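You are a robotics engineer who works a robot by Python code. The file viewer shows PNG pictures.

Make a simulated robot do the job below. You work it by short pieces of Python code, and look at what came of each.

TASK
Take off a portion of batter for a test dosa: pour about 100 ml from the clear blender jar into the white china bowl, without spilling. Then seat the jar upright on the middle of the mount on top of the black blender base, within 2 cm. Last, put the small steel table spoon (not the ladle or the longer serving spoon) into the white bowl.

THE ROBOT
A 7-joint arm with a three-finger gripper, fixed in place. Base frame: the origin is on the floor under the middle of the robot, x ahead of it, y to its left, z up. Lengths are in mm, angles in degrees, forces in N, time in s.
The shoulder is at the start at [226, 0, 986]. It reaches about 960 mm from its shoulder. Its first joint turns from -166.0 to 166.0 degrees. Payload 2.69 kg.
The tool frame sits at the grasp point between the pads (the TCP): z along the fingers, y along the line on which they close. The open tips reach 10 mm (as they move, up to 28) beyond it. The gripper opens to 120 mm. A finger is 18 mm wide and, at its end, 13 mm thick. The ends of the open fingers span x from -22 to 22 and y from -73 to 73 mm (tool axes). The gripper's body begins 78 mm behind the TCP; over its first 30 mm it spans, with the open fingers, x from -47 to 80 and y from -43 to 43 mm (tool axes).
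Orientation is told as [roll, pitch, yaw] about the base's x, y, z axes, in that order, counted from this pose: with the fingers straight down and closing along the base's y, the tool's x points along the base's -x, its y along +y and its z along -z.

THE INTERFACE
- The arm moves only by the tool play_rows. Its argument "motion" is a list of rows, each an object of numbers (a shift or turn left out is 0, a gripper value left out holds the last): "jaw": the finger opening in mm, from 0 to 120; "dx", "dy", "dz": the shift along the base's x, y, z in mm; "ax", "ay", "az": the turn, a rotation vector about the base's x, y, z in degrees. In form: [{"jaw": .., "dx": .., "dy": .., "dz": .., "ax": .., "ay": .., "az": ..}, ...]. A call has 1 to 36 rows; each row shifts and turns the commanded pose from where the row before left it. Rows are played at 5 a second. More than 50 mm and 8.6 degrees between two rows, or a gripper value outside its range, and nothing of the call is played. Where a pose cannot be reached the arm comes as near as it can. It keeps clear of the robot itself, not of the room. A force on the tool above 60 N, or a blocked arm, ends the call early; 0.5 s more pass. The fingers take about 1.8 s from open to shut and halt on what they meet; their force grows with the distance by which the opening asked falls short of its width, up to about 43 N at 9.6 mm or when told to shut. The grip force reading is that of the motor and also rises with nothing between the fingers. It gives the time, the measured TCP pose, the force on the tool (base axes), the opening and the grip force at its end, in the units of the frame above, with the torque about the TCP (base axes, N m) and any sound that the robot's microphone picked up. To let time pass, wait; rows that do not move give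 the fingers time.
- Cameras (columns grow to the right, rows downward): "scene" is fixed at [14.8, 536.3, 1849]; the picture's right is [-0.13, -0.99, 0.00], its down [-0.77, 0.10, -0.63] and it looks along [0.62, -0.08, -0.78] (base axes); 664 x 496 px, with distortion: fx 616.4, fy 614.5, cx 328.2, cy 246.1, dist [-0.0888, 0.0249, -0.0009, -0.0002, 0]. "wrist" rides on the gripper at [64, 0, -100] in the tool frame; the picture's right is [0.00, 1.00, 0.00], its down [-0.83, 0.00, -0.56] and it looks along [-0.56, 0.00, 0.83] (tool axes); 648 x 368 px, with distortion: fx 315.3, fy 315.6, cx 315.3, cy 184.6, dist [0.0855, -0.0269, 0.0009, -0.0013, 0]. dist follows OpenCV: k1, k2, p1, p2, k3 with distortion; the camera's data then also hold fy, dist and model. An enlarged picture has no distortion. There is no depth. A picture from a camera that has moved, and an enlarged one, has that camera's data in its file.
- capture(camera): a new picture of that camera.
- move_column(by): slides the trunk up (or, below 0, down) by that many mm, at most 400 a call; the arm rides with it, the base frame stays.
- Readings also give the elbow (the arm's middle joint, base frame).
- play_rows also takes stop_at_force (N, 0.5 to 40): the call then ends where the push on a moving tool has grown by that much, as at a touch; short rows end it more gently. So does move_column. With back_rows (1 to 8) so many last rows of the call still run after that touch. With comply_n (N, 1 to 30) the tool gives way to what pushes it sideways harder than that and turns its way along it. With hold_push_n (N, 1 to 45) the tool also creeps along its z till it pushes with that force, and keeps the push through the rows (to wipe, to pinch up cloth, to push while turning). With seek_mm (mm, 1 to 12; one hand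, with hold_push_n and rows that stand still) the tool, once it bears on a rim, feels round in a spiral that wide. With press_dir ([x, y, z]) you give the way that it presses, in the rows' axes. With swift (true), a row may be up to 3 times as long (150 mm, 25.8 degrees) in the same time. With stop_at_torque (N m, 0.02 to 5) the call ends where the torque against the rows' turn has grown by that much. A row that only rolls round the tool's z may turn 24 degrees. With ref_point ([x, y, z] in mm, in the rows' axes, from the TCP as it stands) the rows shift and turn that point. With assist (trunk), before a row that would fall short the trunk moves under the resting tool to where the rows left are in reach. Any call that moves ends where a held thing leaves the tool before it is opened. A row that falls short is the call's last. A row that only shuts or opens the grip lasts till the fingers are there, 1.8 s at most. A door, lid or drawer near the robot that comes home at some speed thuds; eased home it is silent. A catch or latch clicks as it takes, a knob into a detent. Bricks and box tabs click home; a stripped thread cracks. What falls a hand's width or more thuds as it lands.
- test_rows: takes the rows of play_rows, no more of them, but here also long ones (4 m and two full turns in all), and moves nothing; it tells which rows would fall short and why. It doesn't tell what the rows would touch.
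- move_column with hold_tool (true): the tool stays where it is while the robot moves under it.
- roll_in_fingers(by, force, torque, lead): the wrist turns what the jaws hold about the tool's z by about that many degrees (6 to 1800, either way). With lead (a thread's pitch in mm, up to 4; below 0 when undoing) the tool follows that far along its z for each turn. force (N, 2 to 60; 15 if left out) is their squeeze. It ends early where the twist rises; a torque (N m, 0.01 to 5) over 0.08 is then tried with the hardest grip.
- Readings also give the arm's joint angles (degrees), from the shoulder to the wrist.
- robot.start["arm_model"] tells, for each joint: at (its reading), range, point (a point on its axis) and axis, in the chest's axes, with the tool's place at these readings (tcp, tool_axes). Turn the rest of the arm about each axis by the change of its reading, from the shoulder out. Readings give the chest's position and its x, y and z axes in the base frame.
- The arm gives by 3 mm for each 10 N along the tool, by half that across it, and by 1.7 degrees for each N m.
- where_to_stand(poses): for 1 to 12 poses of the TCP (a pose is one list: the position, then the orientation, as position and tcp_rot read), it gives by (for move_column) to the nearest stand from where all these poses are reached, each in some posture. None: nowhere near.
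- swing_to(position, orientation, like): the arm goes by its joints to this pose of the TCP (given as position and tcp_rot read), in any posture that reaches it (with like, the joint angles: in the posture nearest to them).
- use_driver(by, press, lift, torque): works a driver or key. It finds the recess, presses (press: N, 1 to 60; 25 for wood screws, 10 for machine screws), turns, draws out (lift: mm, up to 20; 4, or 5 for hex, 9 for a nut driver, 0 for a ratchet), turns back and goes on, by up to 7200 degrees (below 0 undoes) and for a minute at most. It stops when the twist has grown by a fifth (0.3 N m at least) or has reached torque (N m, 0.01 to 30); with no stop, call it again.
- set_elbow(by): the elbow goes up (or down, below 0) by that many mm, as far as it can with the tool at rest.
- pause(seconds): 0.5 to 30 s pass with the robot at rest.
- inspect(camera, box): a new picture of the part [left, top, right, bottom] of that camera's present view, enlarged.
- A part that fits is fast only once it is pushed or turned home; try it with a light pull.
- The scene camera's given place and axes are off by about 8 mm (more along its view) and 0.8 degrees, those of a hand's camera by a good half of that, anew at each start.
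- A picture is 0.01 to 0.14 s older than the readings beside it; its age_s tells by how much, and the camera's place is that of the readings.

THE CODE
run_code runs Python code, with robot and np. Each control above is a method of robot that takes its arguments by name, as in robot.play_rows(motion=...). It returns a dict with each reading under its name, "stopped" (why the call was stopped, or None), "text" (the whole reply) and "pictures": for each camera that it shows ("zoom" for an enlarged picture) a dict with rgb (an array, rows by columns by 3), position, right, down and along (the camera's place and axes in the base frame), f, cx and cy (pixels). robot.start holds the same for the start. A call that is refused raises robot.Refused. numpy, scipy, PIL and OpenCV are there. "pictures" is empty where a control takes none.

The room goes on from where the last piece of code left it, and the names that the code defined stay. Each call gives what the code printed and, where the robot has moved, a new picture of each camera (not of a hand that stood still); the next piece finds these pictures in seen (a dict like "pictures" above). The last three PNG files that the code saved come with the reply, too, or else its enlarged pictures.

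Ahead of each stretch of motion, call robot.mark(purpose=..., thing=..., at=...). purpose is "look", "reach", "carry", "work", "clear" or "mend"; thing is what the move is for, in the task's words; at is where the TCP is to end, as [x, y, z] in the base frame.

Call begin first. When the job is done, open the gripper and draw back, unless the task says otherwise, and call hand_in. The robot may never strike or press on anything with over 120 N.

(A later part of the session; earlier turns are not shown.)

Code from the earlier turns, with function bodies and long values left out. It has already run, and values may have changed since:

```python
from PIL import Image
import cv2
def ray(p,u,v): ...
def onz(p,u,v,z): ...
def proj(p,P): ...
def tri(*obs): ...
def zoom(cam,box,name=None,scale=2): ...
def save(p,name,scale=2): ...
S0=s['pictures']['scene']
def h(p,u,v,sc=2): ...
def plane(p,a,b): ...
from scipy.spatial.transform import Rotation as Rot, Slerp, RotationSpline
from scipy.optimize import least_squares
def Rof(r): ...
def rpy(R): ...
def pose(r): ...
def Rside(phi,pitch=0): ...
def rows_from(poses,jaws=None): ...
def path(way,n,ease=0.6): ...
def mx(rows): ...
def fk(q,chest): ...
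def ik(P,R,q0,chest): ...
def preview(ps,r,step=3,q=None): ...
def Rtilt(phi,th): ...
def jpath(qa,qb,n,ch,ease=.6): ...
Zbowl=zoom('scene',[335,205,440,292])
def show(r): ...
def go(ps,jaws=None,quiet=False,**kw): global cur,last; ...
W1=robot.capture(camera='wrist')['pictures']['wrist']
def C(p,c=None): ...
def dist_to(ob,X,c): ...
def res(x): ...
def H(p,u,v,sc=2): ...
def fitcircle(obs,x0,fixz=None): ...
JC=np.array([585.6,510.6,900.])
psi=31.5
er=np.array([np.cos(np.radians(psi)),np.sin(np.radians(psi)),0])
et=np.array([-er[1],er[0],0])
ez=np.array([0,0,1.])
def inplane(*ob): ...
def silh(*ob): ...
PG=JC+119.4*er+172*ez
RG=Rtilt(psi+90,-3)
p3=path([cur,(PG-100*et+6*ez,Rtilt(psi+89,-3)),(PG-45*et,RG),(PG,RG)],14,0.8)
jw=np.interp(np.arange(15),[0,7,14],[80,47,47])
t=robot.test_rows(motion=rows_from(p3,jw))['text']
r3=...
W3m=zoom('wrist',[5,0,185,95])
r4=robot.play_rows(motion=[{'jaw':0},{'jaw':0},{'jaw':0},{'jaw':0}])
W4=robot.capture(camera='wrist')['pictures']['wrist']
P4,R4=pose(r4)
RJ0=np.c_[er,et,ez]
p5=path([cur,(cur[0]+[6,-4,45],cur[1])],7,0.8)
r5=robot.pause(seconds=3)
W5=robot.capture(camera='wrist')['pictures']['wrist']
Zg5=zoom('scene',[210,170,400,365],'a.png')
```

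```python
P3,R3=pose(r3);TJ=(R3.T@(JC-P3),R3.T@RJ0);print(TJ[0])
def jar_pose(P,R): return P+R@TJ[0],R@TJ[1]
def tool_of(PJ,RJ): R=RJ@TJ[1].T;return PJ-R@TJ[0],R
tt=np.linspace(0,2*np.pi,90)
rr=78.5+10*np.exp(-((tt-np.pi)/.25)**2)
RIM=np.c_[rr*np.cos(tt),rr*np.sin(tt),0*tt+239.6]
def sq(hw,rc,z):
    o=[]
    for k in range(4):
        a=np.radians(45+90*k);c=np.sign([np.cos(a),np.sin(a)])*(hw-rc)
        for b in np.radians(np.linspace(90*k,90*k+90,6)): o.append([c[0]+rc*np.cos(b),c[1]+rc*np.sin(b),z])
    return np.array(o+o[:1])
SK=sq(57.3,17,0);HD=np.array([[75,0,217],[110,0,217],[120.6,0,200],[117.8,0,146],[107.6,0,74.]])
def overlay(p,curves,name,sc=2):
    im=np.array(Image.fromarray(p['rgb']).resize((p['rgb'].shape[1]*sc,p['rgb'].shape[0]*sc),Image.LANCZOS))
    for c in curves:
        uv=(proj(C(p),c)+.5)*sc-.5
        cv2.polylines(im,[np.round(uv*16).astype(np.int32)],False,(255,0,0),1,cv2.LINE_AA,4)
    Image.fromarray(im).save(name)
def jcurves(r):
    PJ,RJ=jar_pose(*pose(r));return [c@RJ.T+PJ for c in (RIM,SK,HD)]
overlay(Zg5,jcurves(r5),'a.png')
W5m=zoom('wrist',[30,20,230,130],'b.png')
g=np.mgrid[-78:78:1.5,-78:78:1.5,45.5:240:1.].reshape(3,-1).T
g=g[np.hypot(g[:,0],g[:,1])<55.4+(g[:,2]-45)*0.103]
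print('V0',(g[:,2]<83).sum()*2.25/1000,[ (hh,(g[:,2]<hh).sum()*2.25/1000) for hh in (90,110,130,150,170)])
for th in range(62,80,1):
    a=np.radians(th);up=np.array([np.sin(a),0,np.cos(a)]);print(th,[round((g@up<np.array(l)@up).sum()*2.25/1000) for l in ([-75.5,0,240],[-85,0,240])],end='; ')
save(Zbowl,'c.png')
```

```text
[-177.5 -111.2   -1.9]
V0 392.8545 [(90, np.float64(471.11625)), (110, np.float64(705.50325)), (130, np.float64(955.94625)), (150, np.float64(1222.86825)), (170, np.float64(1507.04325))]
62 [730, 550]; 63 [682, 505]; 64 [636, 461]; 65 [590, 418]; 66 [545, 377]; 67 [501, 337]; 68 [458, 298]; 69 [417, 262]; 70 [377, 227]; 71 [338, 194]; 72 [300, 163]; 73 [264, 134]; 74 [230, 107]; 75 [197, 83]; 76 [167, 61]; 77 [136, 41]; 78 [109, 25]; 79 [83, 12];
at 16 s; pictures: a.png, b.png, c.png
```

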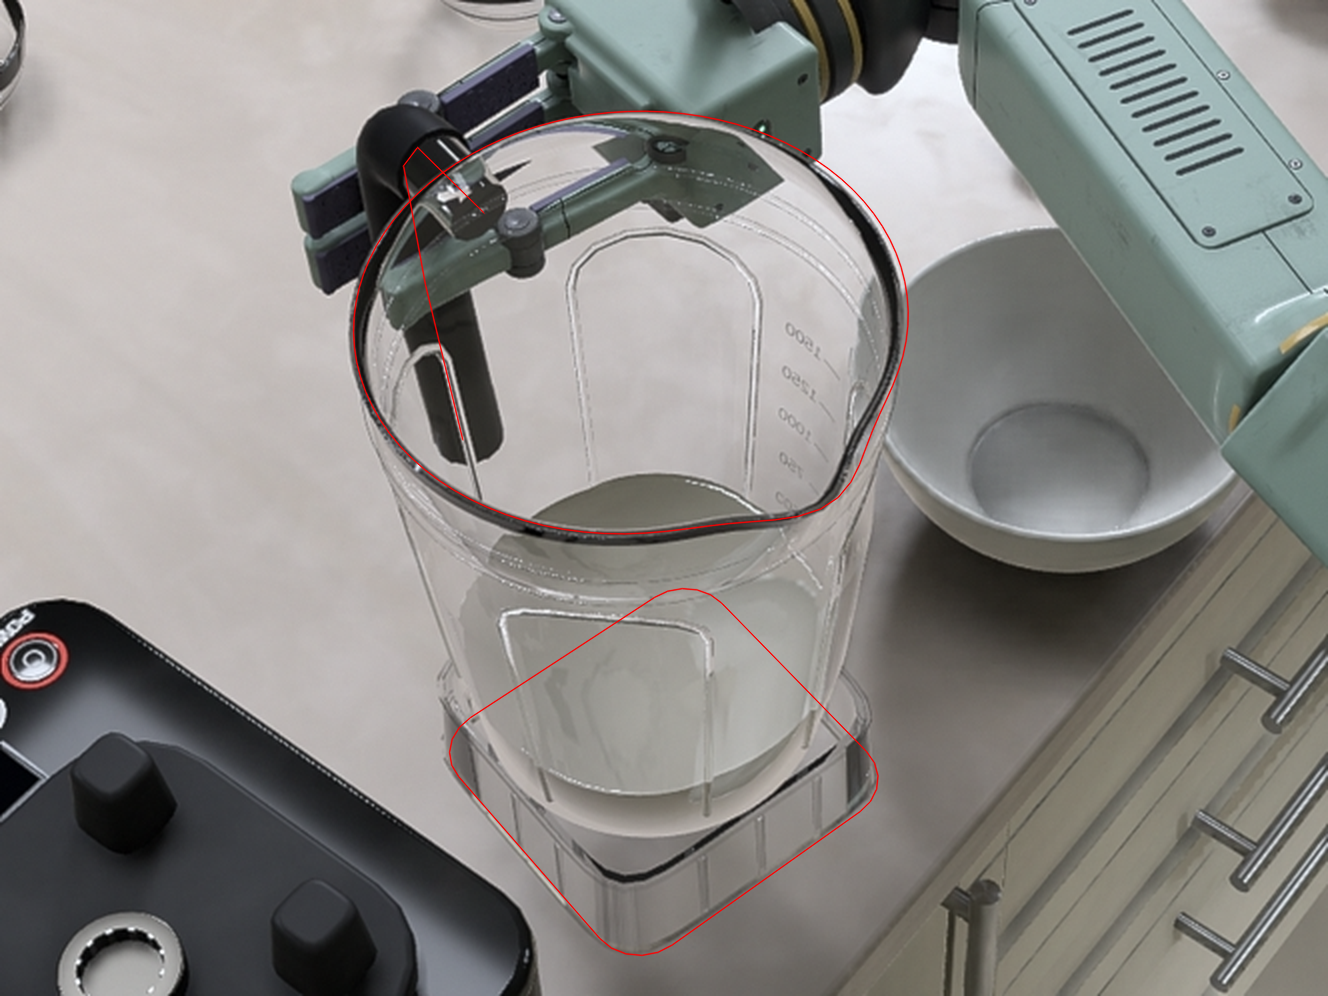

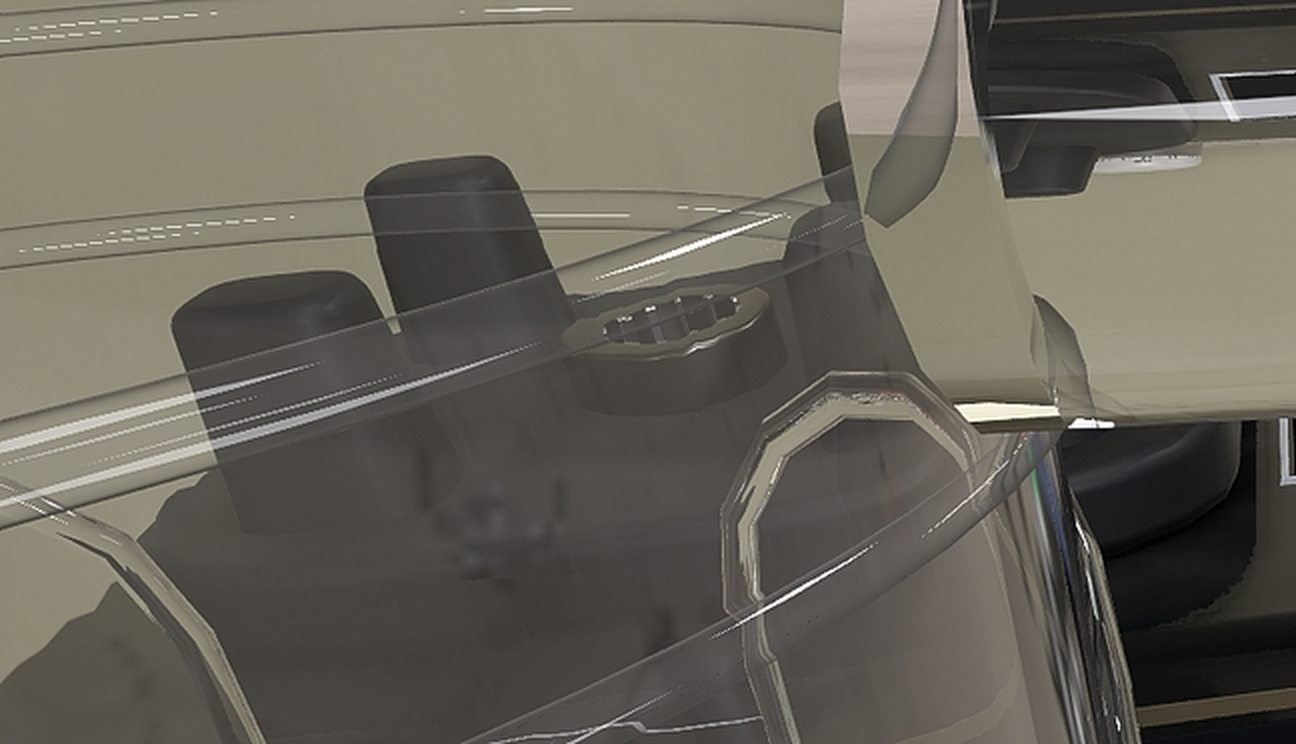

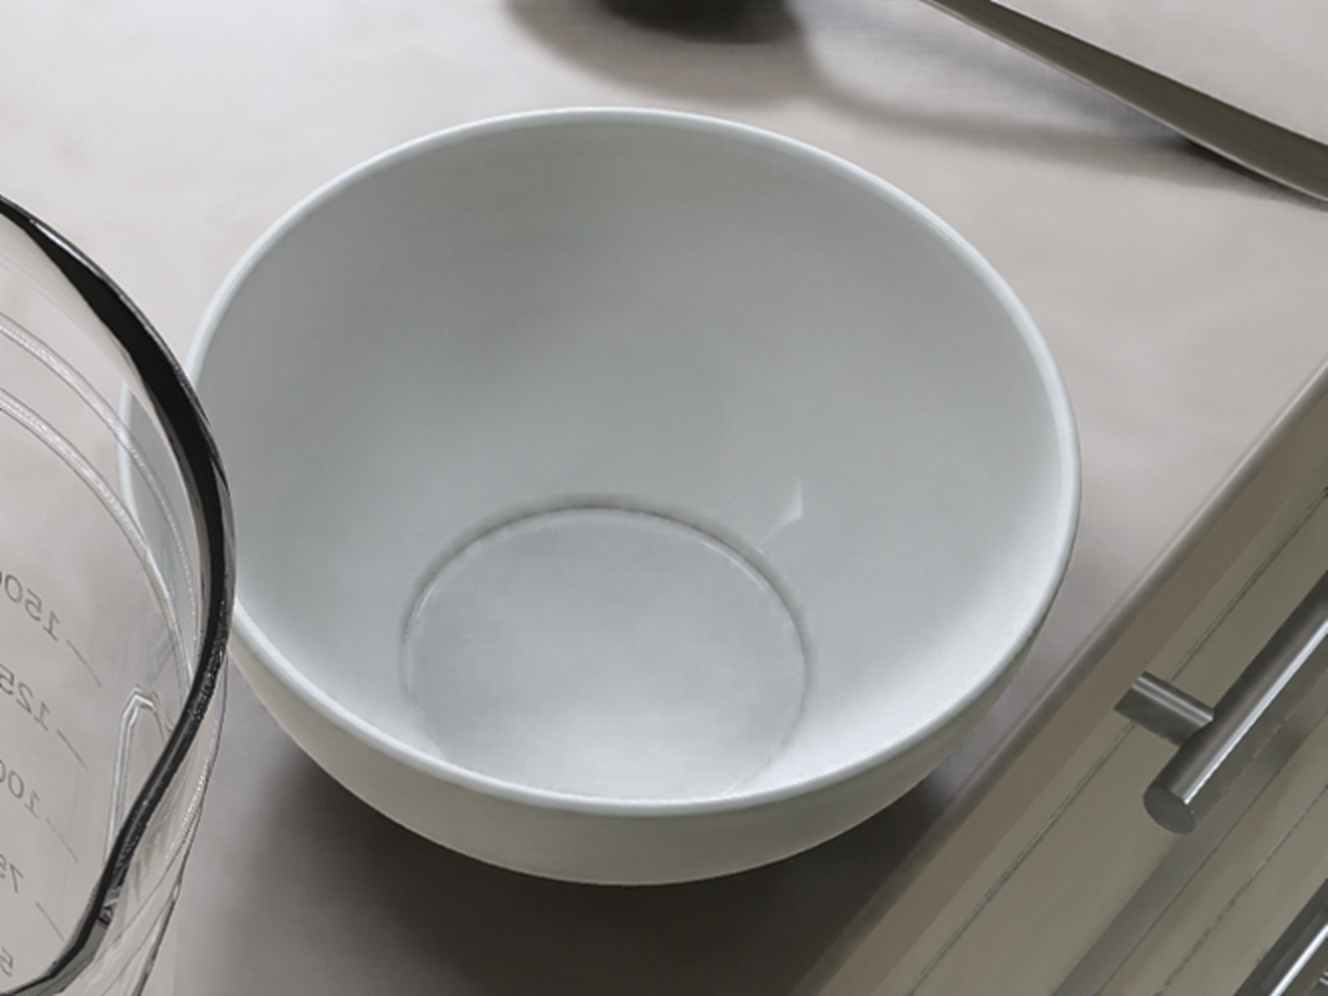

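```python
BC=np.array([724.6,342.,900]);LIP=np.array([-87.,0,239.6])
# 0.4 deg sag in the grip
d=Rot.from_rotvec([0,0,-np.radians(.4)]).as_matrix();TJ=(d@R3.T@(JC-P3),d@R3.T@RJ0)
def RJ(yaw,th): return Rot.from_euler('ZY',[yaw,-th],degrees=True).as_matrix()
def tiltof(r): 
    PJ,R=jar_pose(*pose(r));return round(float(np.degrees(np.arccos(R[2,2]))),2),PJ+R@LIP
def pourpose(th,yaw=-4):
    L=BC+np.array([8*np.cos(np.radians(yaw)),8*np.sin(np.radians(yaw)),np.interp(th,[40,50,60,65,69,80],[185,152,120,104,97,95])])
    R=RJ(yaw,th);return tool_of(L-R@LIP,R)
def tp_(P,yaw,th): return np.array(P,float),RJ(yaw,th)@TJ[1].T
cloud=np.vstack([RIM]+[np.c_[(58+(z-45)*.105)*np.cos(tt),(58+(z-45)*.105)*np.sin(tt),0*tt+z] for z in range(45,240,10)]+[np.array([a+(b-a)*k/6 for a,b in zip(sq(57.3,17,z)[:-1],sq(57.3,17,z)[1:]) for k in range(6)]) for z in (0,20,40)])
gb=[onz(*H(S0,*uv),938) for uv in [(547,310),(666,285)]];print(gb)
obst={'bowl':(724.6,342,75,968),'g1':(*gb[0][:2],45,945),'g2':(*gb[1][:2],45,945),'spoon':(895,300,35,917),'base':(455,672,125,1125),'counter':(700,400,2000,900)}
def clear(ps):
    out={}
    for P,R in ps:
        PJ,Rj=jar_pose(P,R);X=cloud@Rj.T+PJ
        for k,(x,y,r,z) in obst.items():
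            dd=np.hypot(np.maximum(np.hypot(X[:,0]-x,X[:,1]-y)-r,0),np.maximum(X[:,2]-z,0)).min();out[k]=round(min(out.get(k,1e9),float(dd)))
    return out
print(tiltof(r5),pourpose(61)[0])
p6=path([cur,tp_([775,520,1195],15,15),tp_([860,420,1205],2,42),pourpose(61)],26,0.8)
print(clear(p6),mx(rows_from(p6)))
q=preview(p6+[pourpose(t) for t in (66,70,74,78)],r5)
print(robot.test_rows(motion=rows_from(p6+[pourpose(t) for t in (66,70,74,78)]))['text'])
```

```text
[array([1030. ,  529.2,  938. ]), array([1052.9,  394.8,  938. ])]
(0.51, array([ 519.1,  460.3, 1180.5])) [ 892.1  332.  1164.9]
{'bowl': 4, 'g1': 99, 'g2': 34, 'spoon': 18, 'base': 19, 'counter': 27} (np.float64(22.36685526500367), np.float64(5.04686792080549))
0 [ 693.4  569.  1117. ] [ -47.2  111.6  124.1   36.3  -39.8 -103.7   92.3] el [ 481.7  232.2 1098.9] wr [ 816.3  368.2 1117. ] 0.0
3 [ 702.4  565.  1127.9] [ -46.4  112.2  123.6   35.7  -39.6 -102.5   92. ] el [ 484.   227.5 1103. ] wr [ 819.3  360.7 1128.6] 0.0
6 [ 723.   554.7 1152.8] [-44.7 113.8 122.5  34.6 -39.3 -99.6  91.2] el [ 488.3  217.1 1112.9] wr [ 825.   342.5 1154.3] 0.0
9 [ 759.1  532.2 1187.8] [-42.6 116.4 120.5  34.9 -38.7 -95.2  87.7] el [ 491.7  202.4 1128.8] wr [ 832.3  308.5 1188.4] 0.0
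12 [ 803.5  494.3 1199.9] [-40.9 117.9 117.8  38.7 -37.6 -92.8  77.2] el [ 494.6  190.9 1138.7] wr [ 844.   262.4 1199. ] 0.0
15 [ 845.8  443.7 1204.5] [-36.7 117.7 115.4  39.  -35.8 -92.2  64.4] el [ 508.3  169.9 1138.9] wr [ 862.   208.8 1203.8] 0.0
18 [ 872.1  394.3 1199.5] [-34.2 117.7 113.   42.2 -34.5 -94.3  51.6] el [ 515.3  156.9 1139.7] wr [ 872.   158.9 1199.7] 0.0
21 [ 885.5  357.1 1180.2] [-33.7 117.1 111.4  47.7 -33.4 -97.4  41.1] el [ 517.6  155.  1137.4] wr [ 875.2  122.  1180.6] 0.0
24 [ 890.7  338.2 1168.7] [-33.6 116.6 110.7  50.7 -32.8 -99.2  35.8] el [ 519.   154.5 1135. ] wr [ 875.5  103.3 1168.5] 0.0
27 [ 878.7  333.  1163.7] [ -36.8  117.4  108.6   57.2  -32.5 -102.    27.9] el [ 508.   168.9 1140.4] wr [ 862.    98.2 1163.3] 0.0
30 [ 842.   335.6 1183.7] [ -44.2  120.5  103.2   67.6  -32.7 -105.9   15.9] el [ 477.2  195.8 1160.3] wr [ 825.4  100.7 1183.3] 0.0
every row is in reach
at 16 s; pictures: scene, wrist
```

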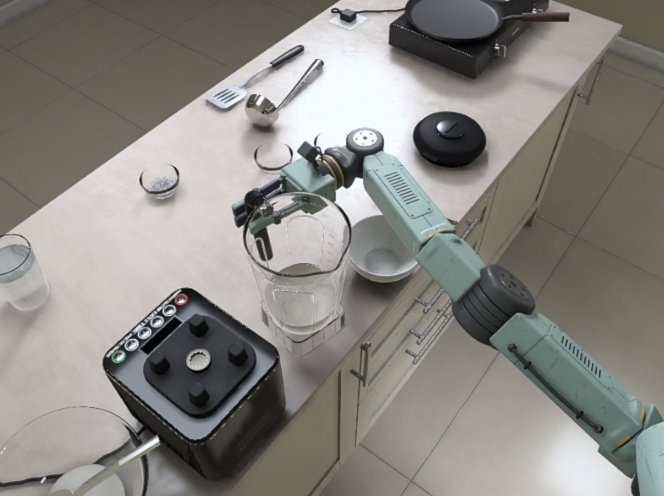

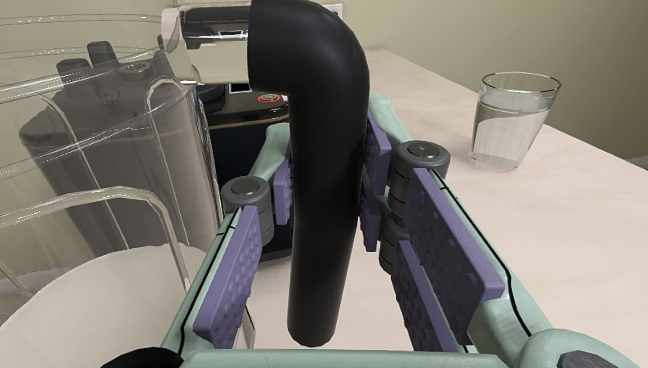

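```python
p6=path([cur,tp_([780,530,1212],14,15),tp_([868,440,1228],1,42),pourpose(60)],26,0.9)
cl=clear(p6);print(cl,mx(rows_from(p6)))
t=robot.test_rows(motion=rows_from(p6+[pourpose(t) for t in (66,70,74,78)]))['text'];print(t)
if cl['bowl']>=24 and 'every row' in t:
    robot.mark(purpose='carry',thing='clear blender jar',at=p6[-1][0].tolist())
    r6=go(p6)
    r6=robot.pause(seconds=3);show(r6);print(tiltof(r6),cur[0])
    Z6=zoom('scene',[300,90,470,295]);overlay(Z6,jcurves(r6),'a.png')
    W6=robot.capture(camera='wrist')['pictures']['wrist'];save(W6,'b.png')
```

```text
{'bowl': 29, 'g1': 95, 'g2': 34, 'spoon': 20, 'base': 19, 'counter': 26} (np.float64(24.069840083648984), np.float64(5.636237194178647))
every row is in reach
{'stopped': None, 'time': 22.3, 'position': [895.3, 333.7, 1163.3], 'tcp_rot': [89.6, 33.5, -4.3], 'contact_force': [-0.6, 0.0, -11.2], 'wrist_torque': [0.02, 0.02, 0.0], 'width': 25.6, 'gripper_force': 42.4, 'joint angles': [-32.7, 116.0, 110.5, 49.9, -32.5, -99.0, 35.8], 'elbow': [519.4, 151.8, 1134.8], 'chest position': [128.0, 0.8, 984.9]}
["joints allow a turn about the tool's z of: [140.0, -230.0]"]
{'stopped': None, 'time': 25.8, 'position': [895.5, 333.6, 1163.1], 'tcp_rot': [89.6, 33.5, -4.3], 'contact_force': [0.2, 0.4, -12.2], 'wrist_torque': [0.02, 0.04, -0.01], 'width': 25.6, 'gripper_force': 42.6, 'joint angles': [-32.7, 115.9, 110.5, 49.9, -32.5, -99.0, 35.8], 'elbow': [520.0, 151.5, 1130.2], 'chest position': [128.1, 0.8, 984.9]}
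['mean force: [-0.09, 0.08, -12.23]']
(59.8, array([ 732.8,  342.2, 1018.4])) [ 894.7  331.9 1165.3]
at 26 s; pictures: scene, wrist, a.png, b.png
```

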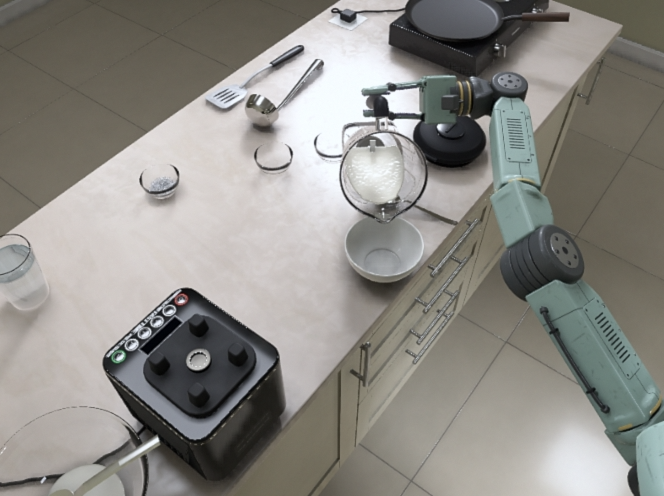

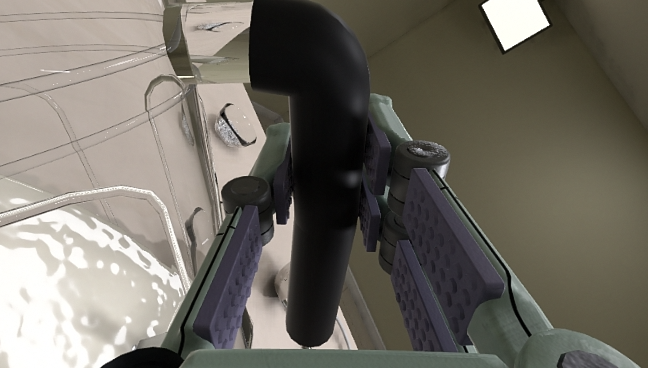

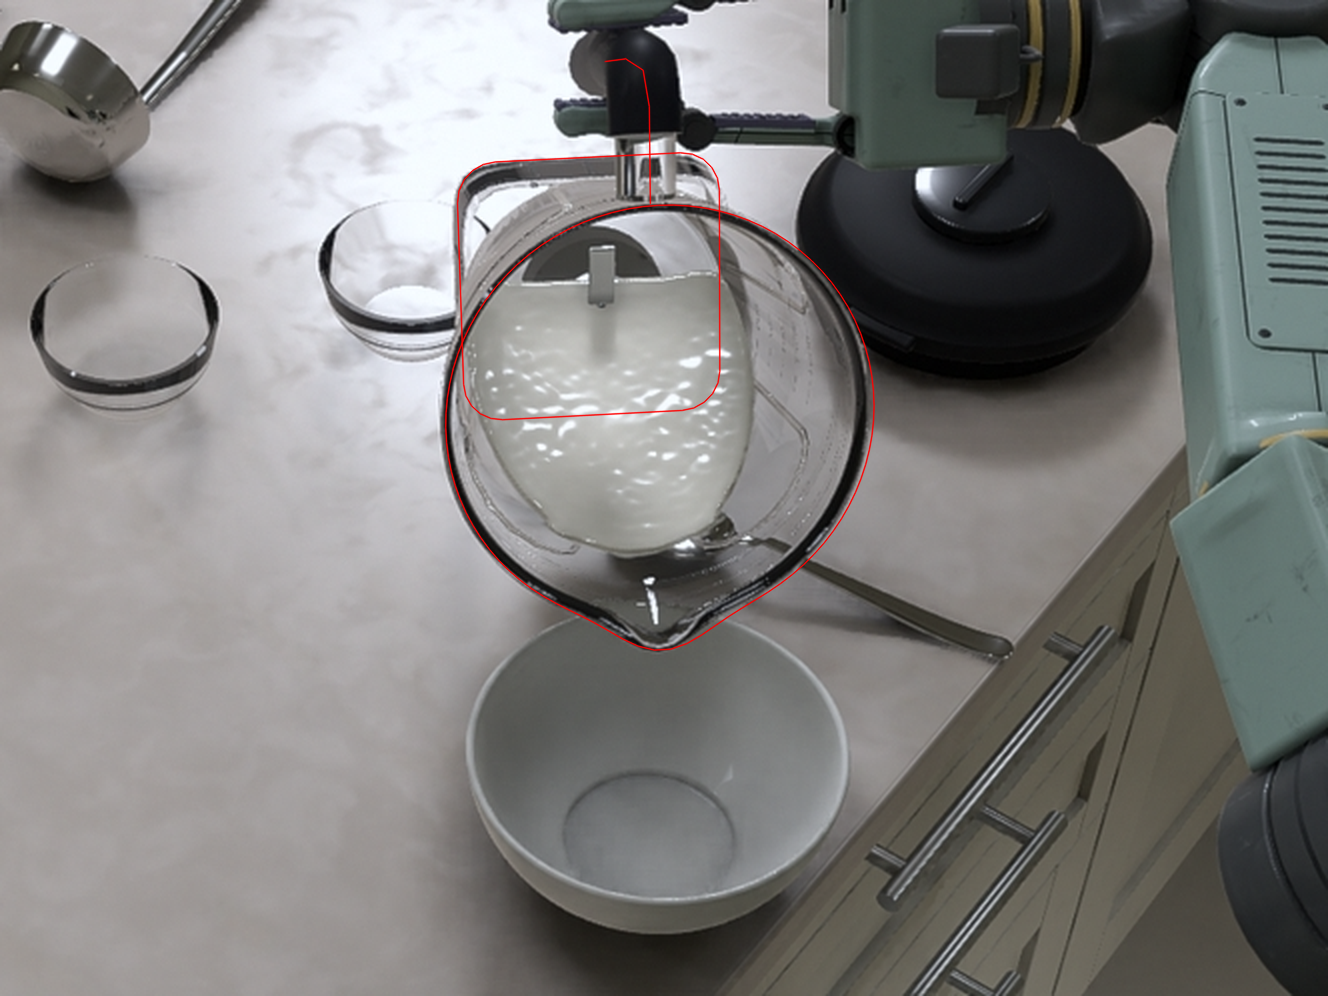

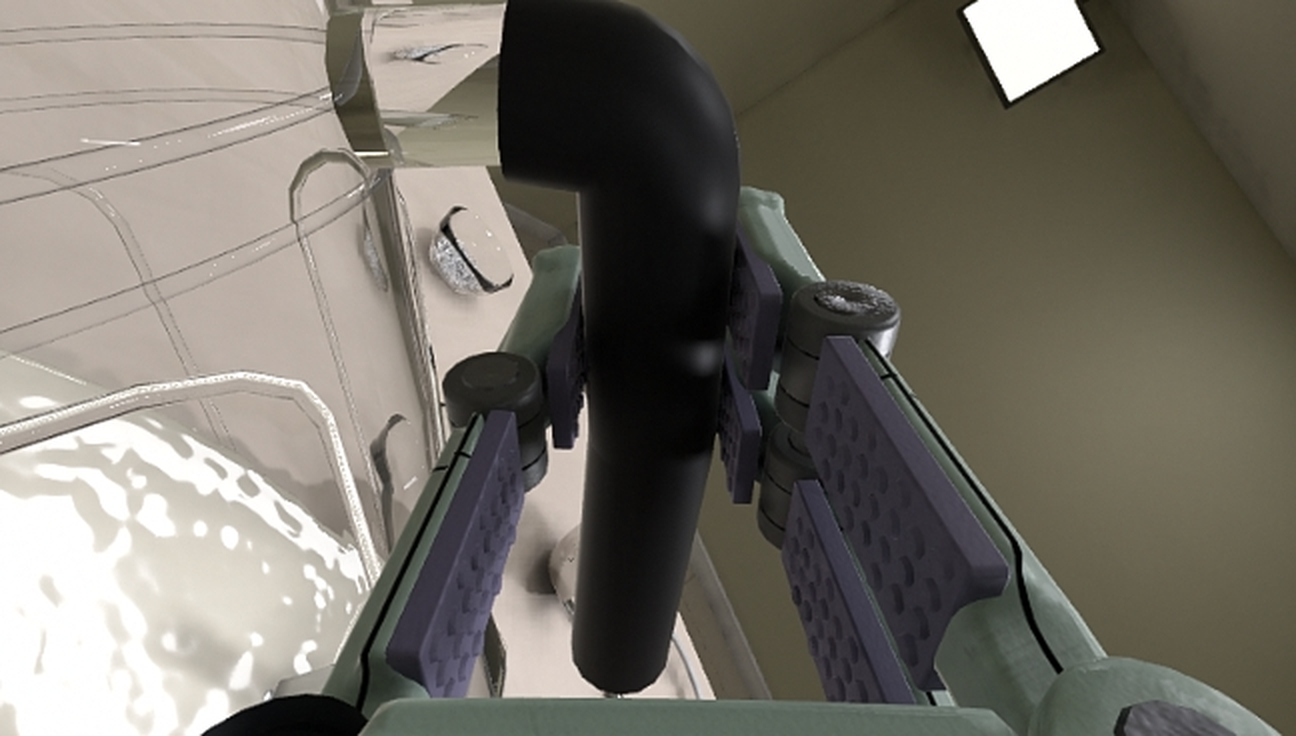

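```python
robot.mark(purpose='work',thing='clear blender jar',at=pourpose(72)[0].tolist())
r=robot.pause(seconds=8);print(r['mean force'])
log=[(0,3,-12.38),(60,3,-12.23),(60,8,r['mean force'][2])]
th_now=60
def tip(th,n):
    global th_now
    u=np.linspace(0,1,n+1);u=u-.7*np.sin(2*np.pi*u)/(2*np.pi)
    r=go([pourpose(th_now+(th-th_now)*k) for k in u],quiet=True);th_now=th;print(r['stopped'],r['time'],tiltof(r),r['contact_force']);return r
def weigh(t):
    r=robot.pause(seconds=t);log.append((th_now,t,r['mean force'][2]));print(r['time'],r['mean force'],r['wrist_torque']);return r
tip(66.5,8);r=weigh(2)
Z7=zoom('scene',[320,160,450,290],'a.png')
```

```text
[0.04, -0.02, -12.03]
None 35.9 (66.4, array([731.8, 341.6, 999.8])) [-0.3, -0.3, -12.4]
38.1 [-0.08, 0.11, -12.03] [0.04, 0.16, 0.0]
at 38 s; pictures: scene, wrist, a.png
```

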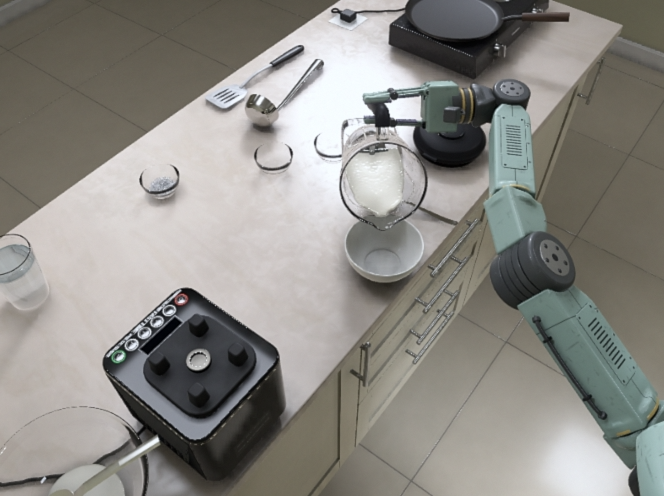

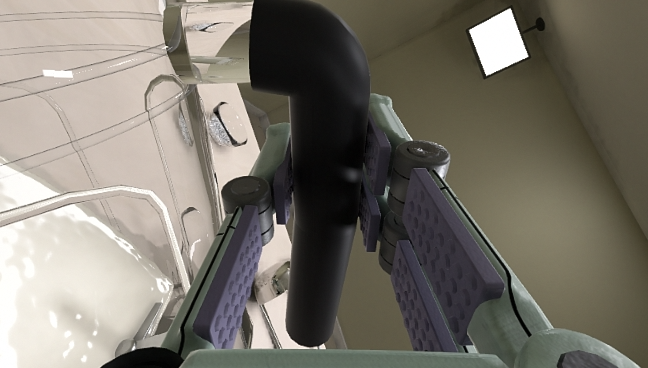

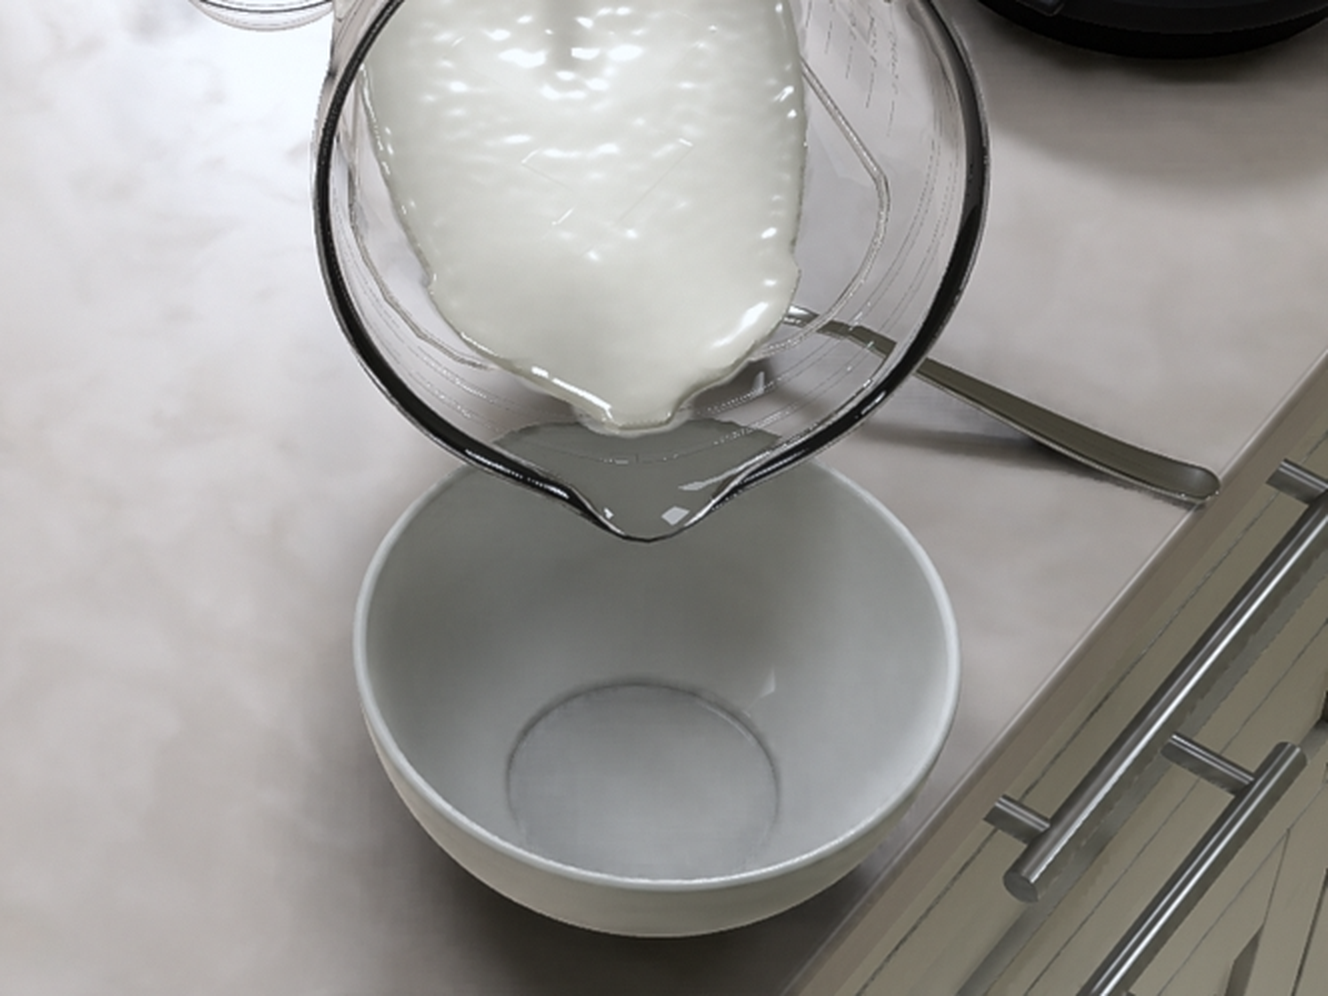

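```python
r=weigh(6)
tip(70,7);r=weigh(2)
Z7=zoom('scene',[320,160,450,290],'a.png')
```

```text
44.5 [0.1, 0.07, -12.19] [-0.01, 0.16, -0.01]
None 46.0 (69.5, array([731.9, 341.6, 996.6])) [0.5, 0.0, -12.5]
48.0 [0.07, -0.09, -12.23] [0.03, 0.25, 0.0]
at 48 s; pictures: scene, wrist, a.png
```

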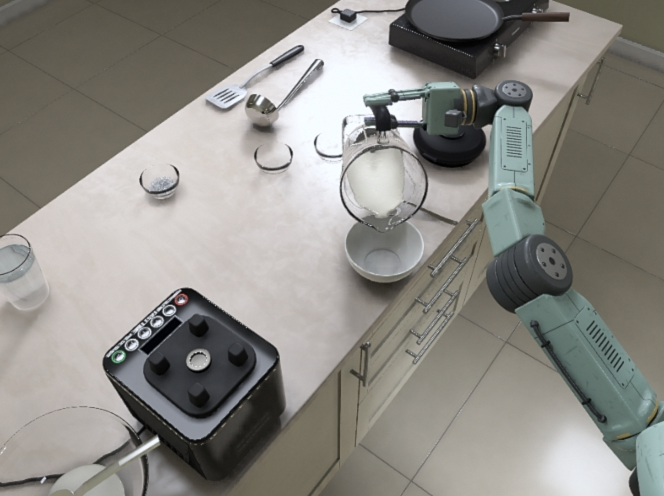

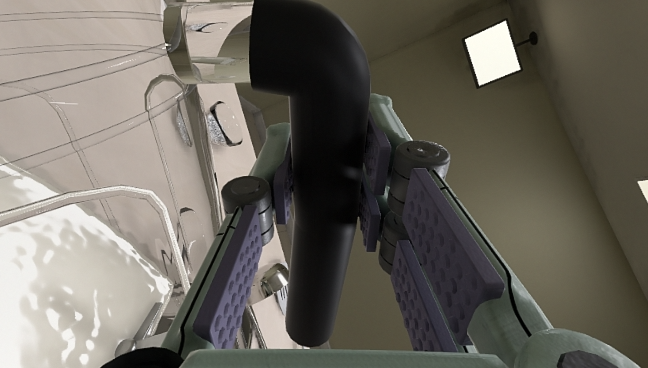

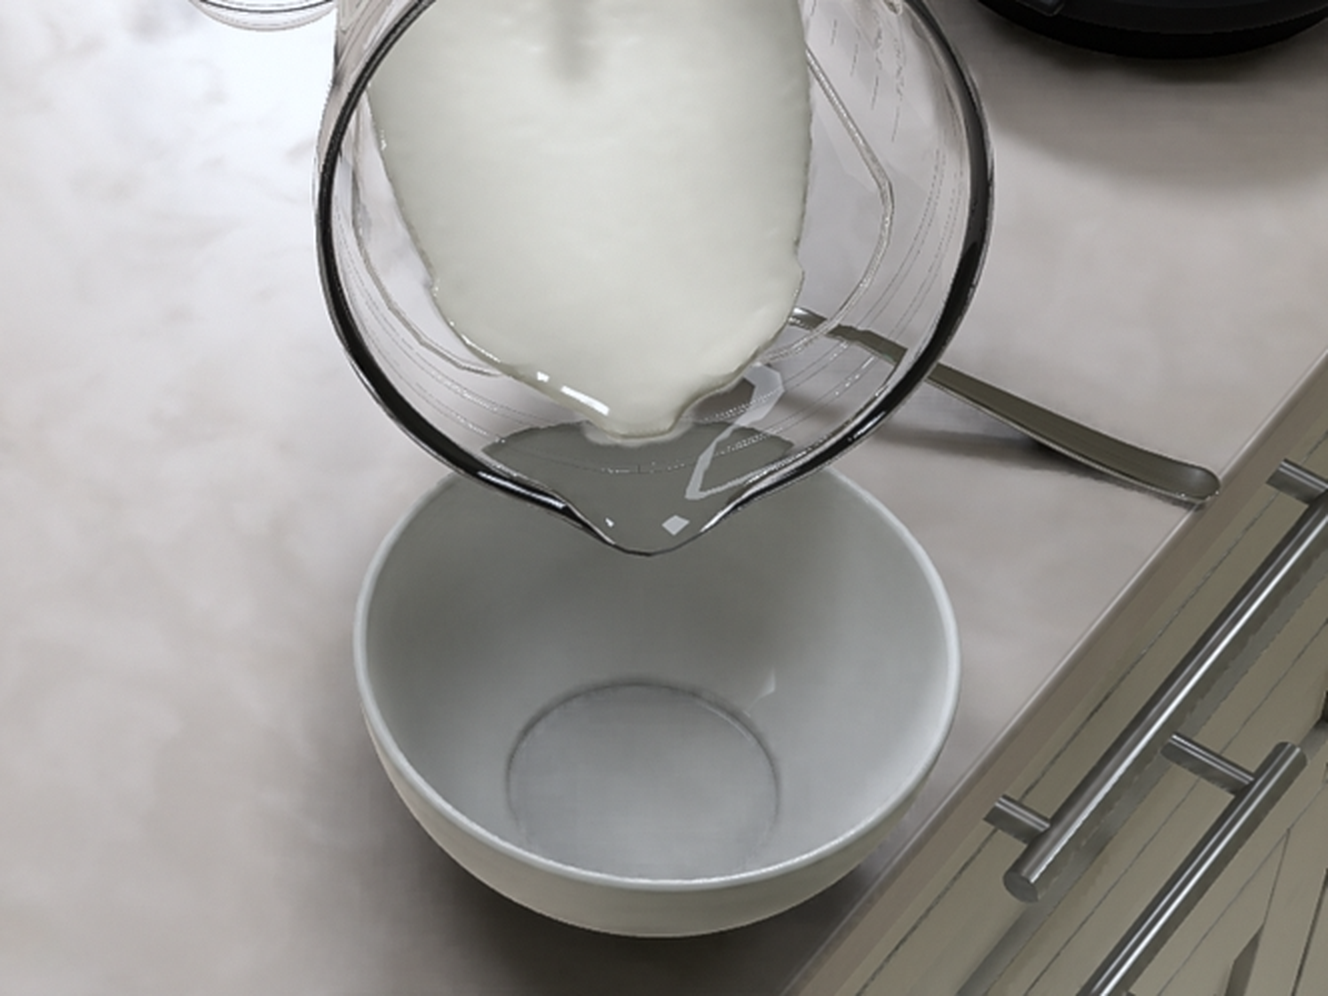

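```python
sil=[(Zbowl,630,885),(Zbowl,500,868),(Zbowl,400,823),(Zbowl,300,742),(Zbowl,250,670),(Zbowl,760,866),(Zbowl,880,808),(Zbowl,980,722),(Zbowl,1030,655),(W1,215,0),(W1,290,66),(W1,360,98),(W1,440,110)]
def prof(x,z): 
    s_=np.clip((z-906)/62,0,1);return 36+(74.8-36)*(1-(1-s_)**x[0])**x[1]
def f(x):
    out=[]
    for ob in sil:
        o_,d=ray(*H(*ob));z=np.linspace(906,968,200);X=o_+np.outer((z-o_[2])/d[2],d)
        out.append((np.hypot(X[:,0]-BC[0],X[:,1]-BC[1])-prof(x,z)).min())
    return out
q=least_squares(f,[2,.7]);print(q.x.round(2).tolist(),q.fun)
zz=np.arange(911,968,.5);rin=np.maximum(prof(q.x,zz-3)-3,34.7);vol=np.cumsum(np.pi*rin**2*.5)/1000
for i in range(0,60,6): print(zz[i],rin[i].round(1),vol[i].round())
def circ(r,z): return np.c_[BC[0]+r*np.cos(tt),BC[1]+r*np.sin(tt),0*tt+z]
def mask(p,c):
    m=np.zeros(p['rgb'].shape[:2],np.uint8);cv2.fillPoly(m,[np.round(proj(C(p),c)).astype(np.int32)],1);return m>0
Zref=Z7;MB=mask(Z7,circ(69,968));MB[:281]=False
area=np.array([(mask(Z7,circ(r,z))&MB).sum() for r,z in zip(rin,zz)]);print(area[:60:6])
a=Z7['rgb'].astype(float);print(a[100:150,280:330].mean((0,1)),a[370:410,290:350].mean((0,1)),a[300:330,290:350].mean((0,1)),a[350:380,400:430].mean((0,1)))
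overlay(Z7,[circ(np.interp(v,vol,rin),np.interp(v,vol,zz)) for v in (50,100,150)],'a.png')
```

```text
[1.59, 0.69] [-0.2  0.2  0.  -0.1 -1.2 -0.  -0.3 -0.2 -0.1 -0.8  1.2  1.   0.3]
911.0 37.9 2.0
914.0 42.2 18.0
917.0 45.6 36.0
920.0 48.6 57.0
923.0 51.2 81.0
926.0 53.6 107.0
929.0 55.7 136.0
932.0 57.7 166.0
935.0 59.6 199.0
938.0 61.3 233.0
[12242 14902 17303 19625 21868 24042 26222 28283 29829 31170]
[212.5 213.5 208.4] [138.5 140.8 141.9] [105.  105.9 102.7] [154.8 157.2 158.8]
at 48 s; pictures: a.png
```

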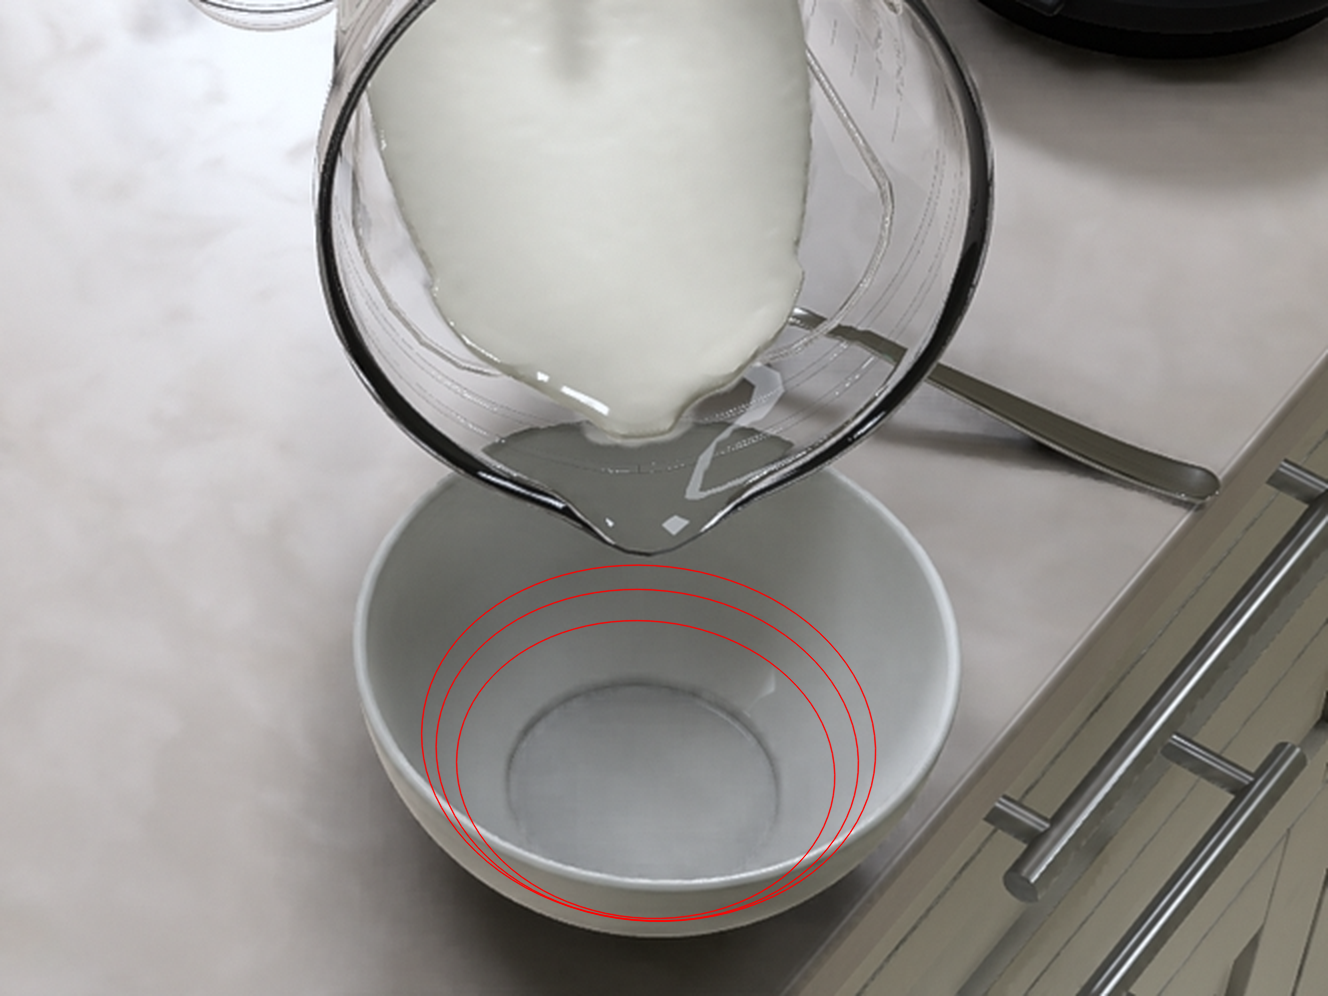

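```python
W_0=12.155;frames=[]
def look():
    Z=zoom('scene',[320,160,450,290]);a=cv2.GaussianBlur(Z['rgb'].astype(float),(0,0),1);b=cv2.GaussianBlur(Zref['rgb'].astype(float),(0,0),1)
    a*=b[300:450,20:120].mean((0,1))/a[300:450,20:120].mean((0,1))
    m=((np.abs(a-b).max(2)>13)|((a[...,0]-a[...,2])-(b[...,0]-b[...,2])>5))&MB
    frames.append(Z);return int(m.sum())
def sheet(fr,name):
    ims=[f['rgb'][60:480,130:530] for f in fr[-6:]]
    while len(ims)%3: ims.append(0*ims[0])
    Image.fromarray(np.vstack([np.hstack(ims[i:i+3]) for i in range(0,len(ims),3)])).save(name)
A=0;flow=0;ds=[]
for i in range(10):
    if A<500:
        if th_now>=73.9: break
        tip(th_now+1,3)
    else: flow+=1
    r=weigh(1);A=look();ds.append(W_0+r['mean force'][2]);print('   area',A,'drop',round(ds[-1],2))
    if A>19500 or (A>500 and np.mean(ds[-2:])>.8):
        tip(60,5);break
    if flow>=4: break
sheet(frames,'a.png')
```

```text
None 49.0 (70.8, array([732.2, 342.3, 997. ])) [-0.6, 0.2, -11.9]
50.0 [-0.14, 0.06, -12.06] [0.04, 0.25, 0.0]
   area 0 drop 0.09
None 50.7 (71.8, array([732.9, 343.4, 994.7])) [0.4, -0.5, -12.4]
51.7 [-0.08, 0.2, -12.25] [0.0, 0.29, 0.01]
   area 0 drop -0.1
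None 52.8 (73.0, array([733.8, 342.5, 995.5])) [0.3, -0.1, -12.0]
54.0 [0.14, 0.12, -12.25] [0.01, 0.23, 0.01]
   area 26611 drop -0.1
None 56.2 (60.1, array([ 733.2,  342.8, 1018.3])) [-0.1, 0.5, -12.8]
at 56 s; pictures: scene, wrist, a.png
```

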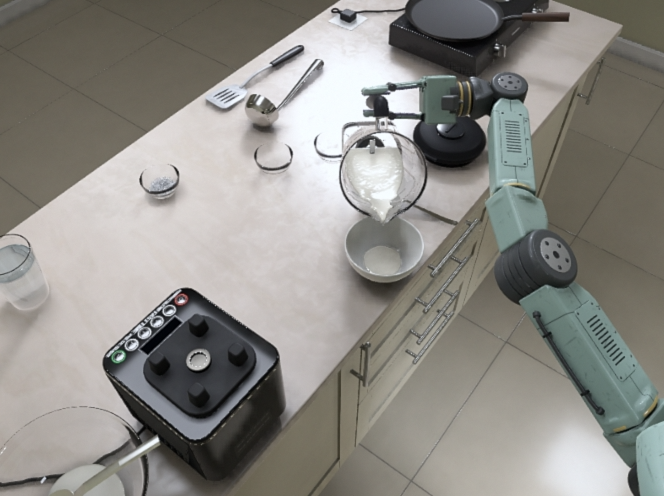

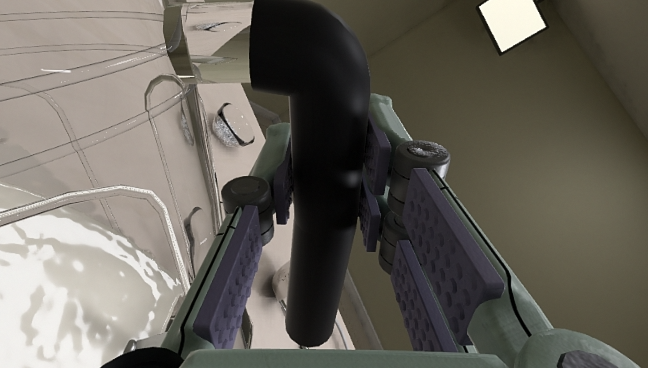

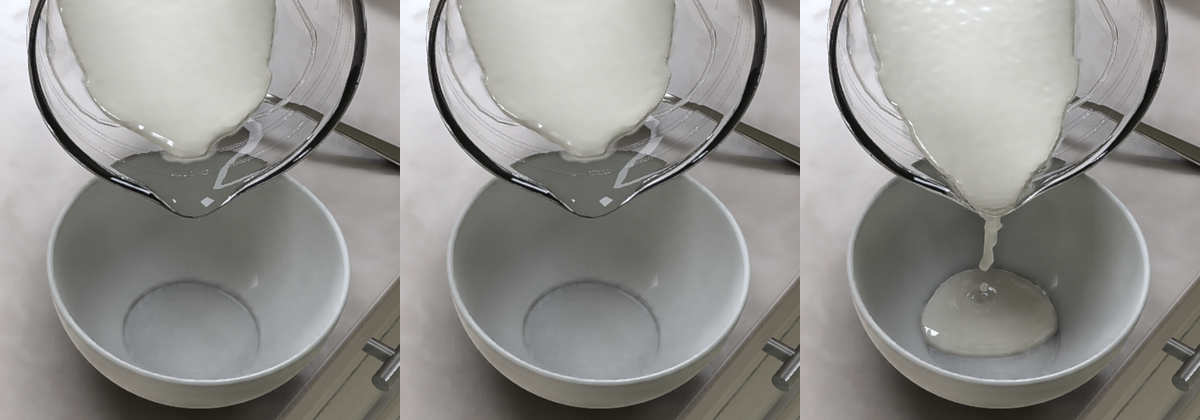

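```python
r=weigh(8);look()
overlay(frames[-1],[circ(np.interp(v,vol,rin),np.interp(v,vol,zz)) for v in (50,100)],'a.png')
save(frames[2],'b.png')
for F in (frames[1],frames[2],frames[3]):
    a=F['rgb'].astype(float);print(a[370:400,290:350].mean((0,1)),a[300:320,260:300].mean((0,1)),a[370:400,405:420].mean((0,1)),a[370:400,215:235].mean((0,1)))
```

```text
67.7 [-0.02, -0.03, -11.84] [-0.02, 0.0, -0.01]
[134.8 137.  137.9] [105.4 106.7 104.2] [158.3 161.1 163.6] [130.5 132.6 132.6]
[135.9 134.6 127.1] [88.5 89.5 86.6] [115.5 116.6 115.9] [120.9 122.3 122.1]
[159.2 158.7 152.2] [117.4 118.8 116.5] [152.5 154.5 156. ] [139.  141.1 141. ]
at 68 s; pictures: scene, wrist, a.png, b.png
```

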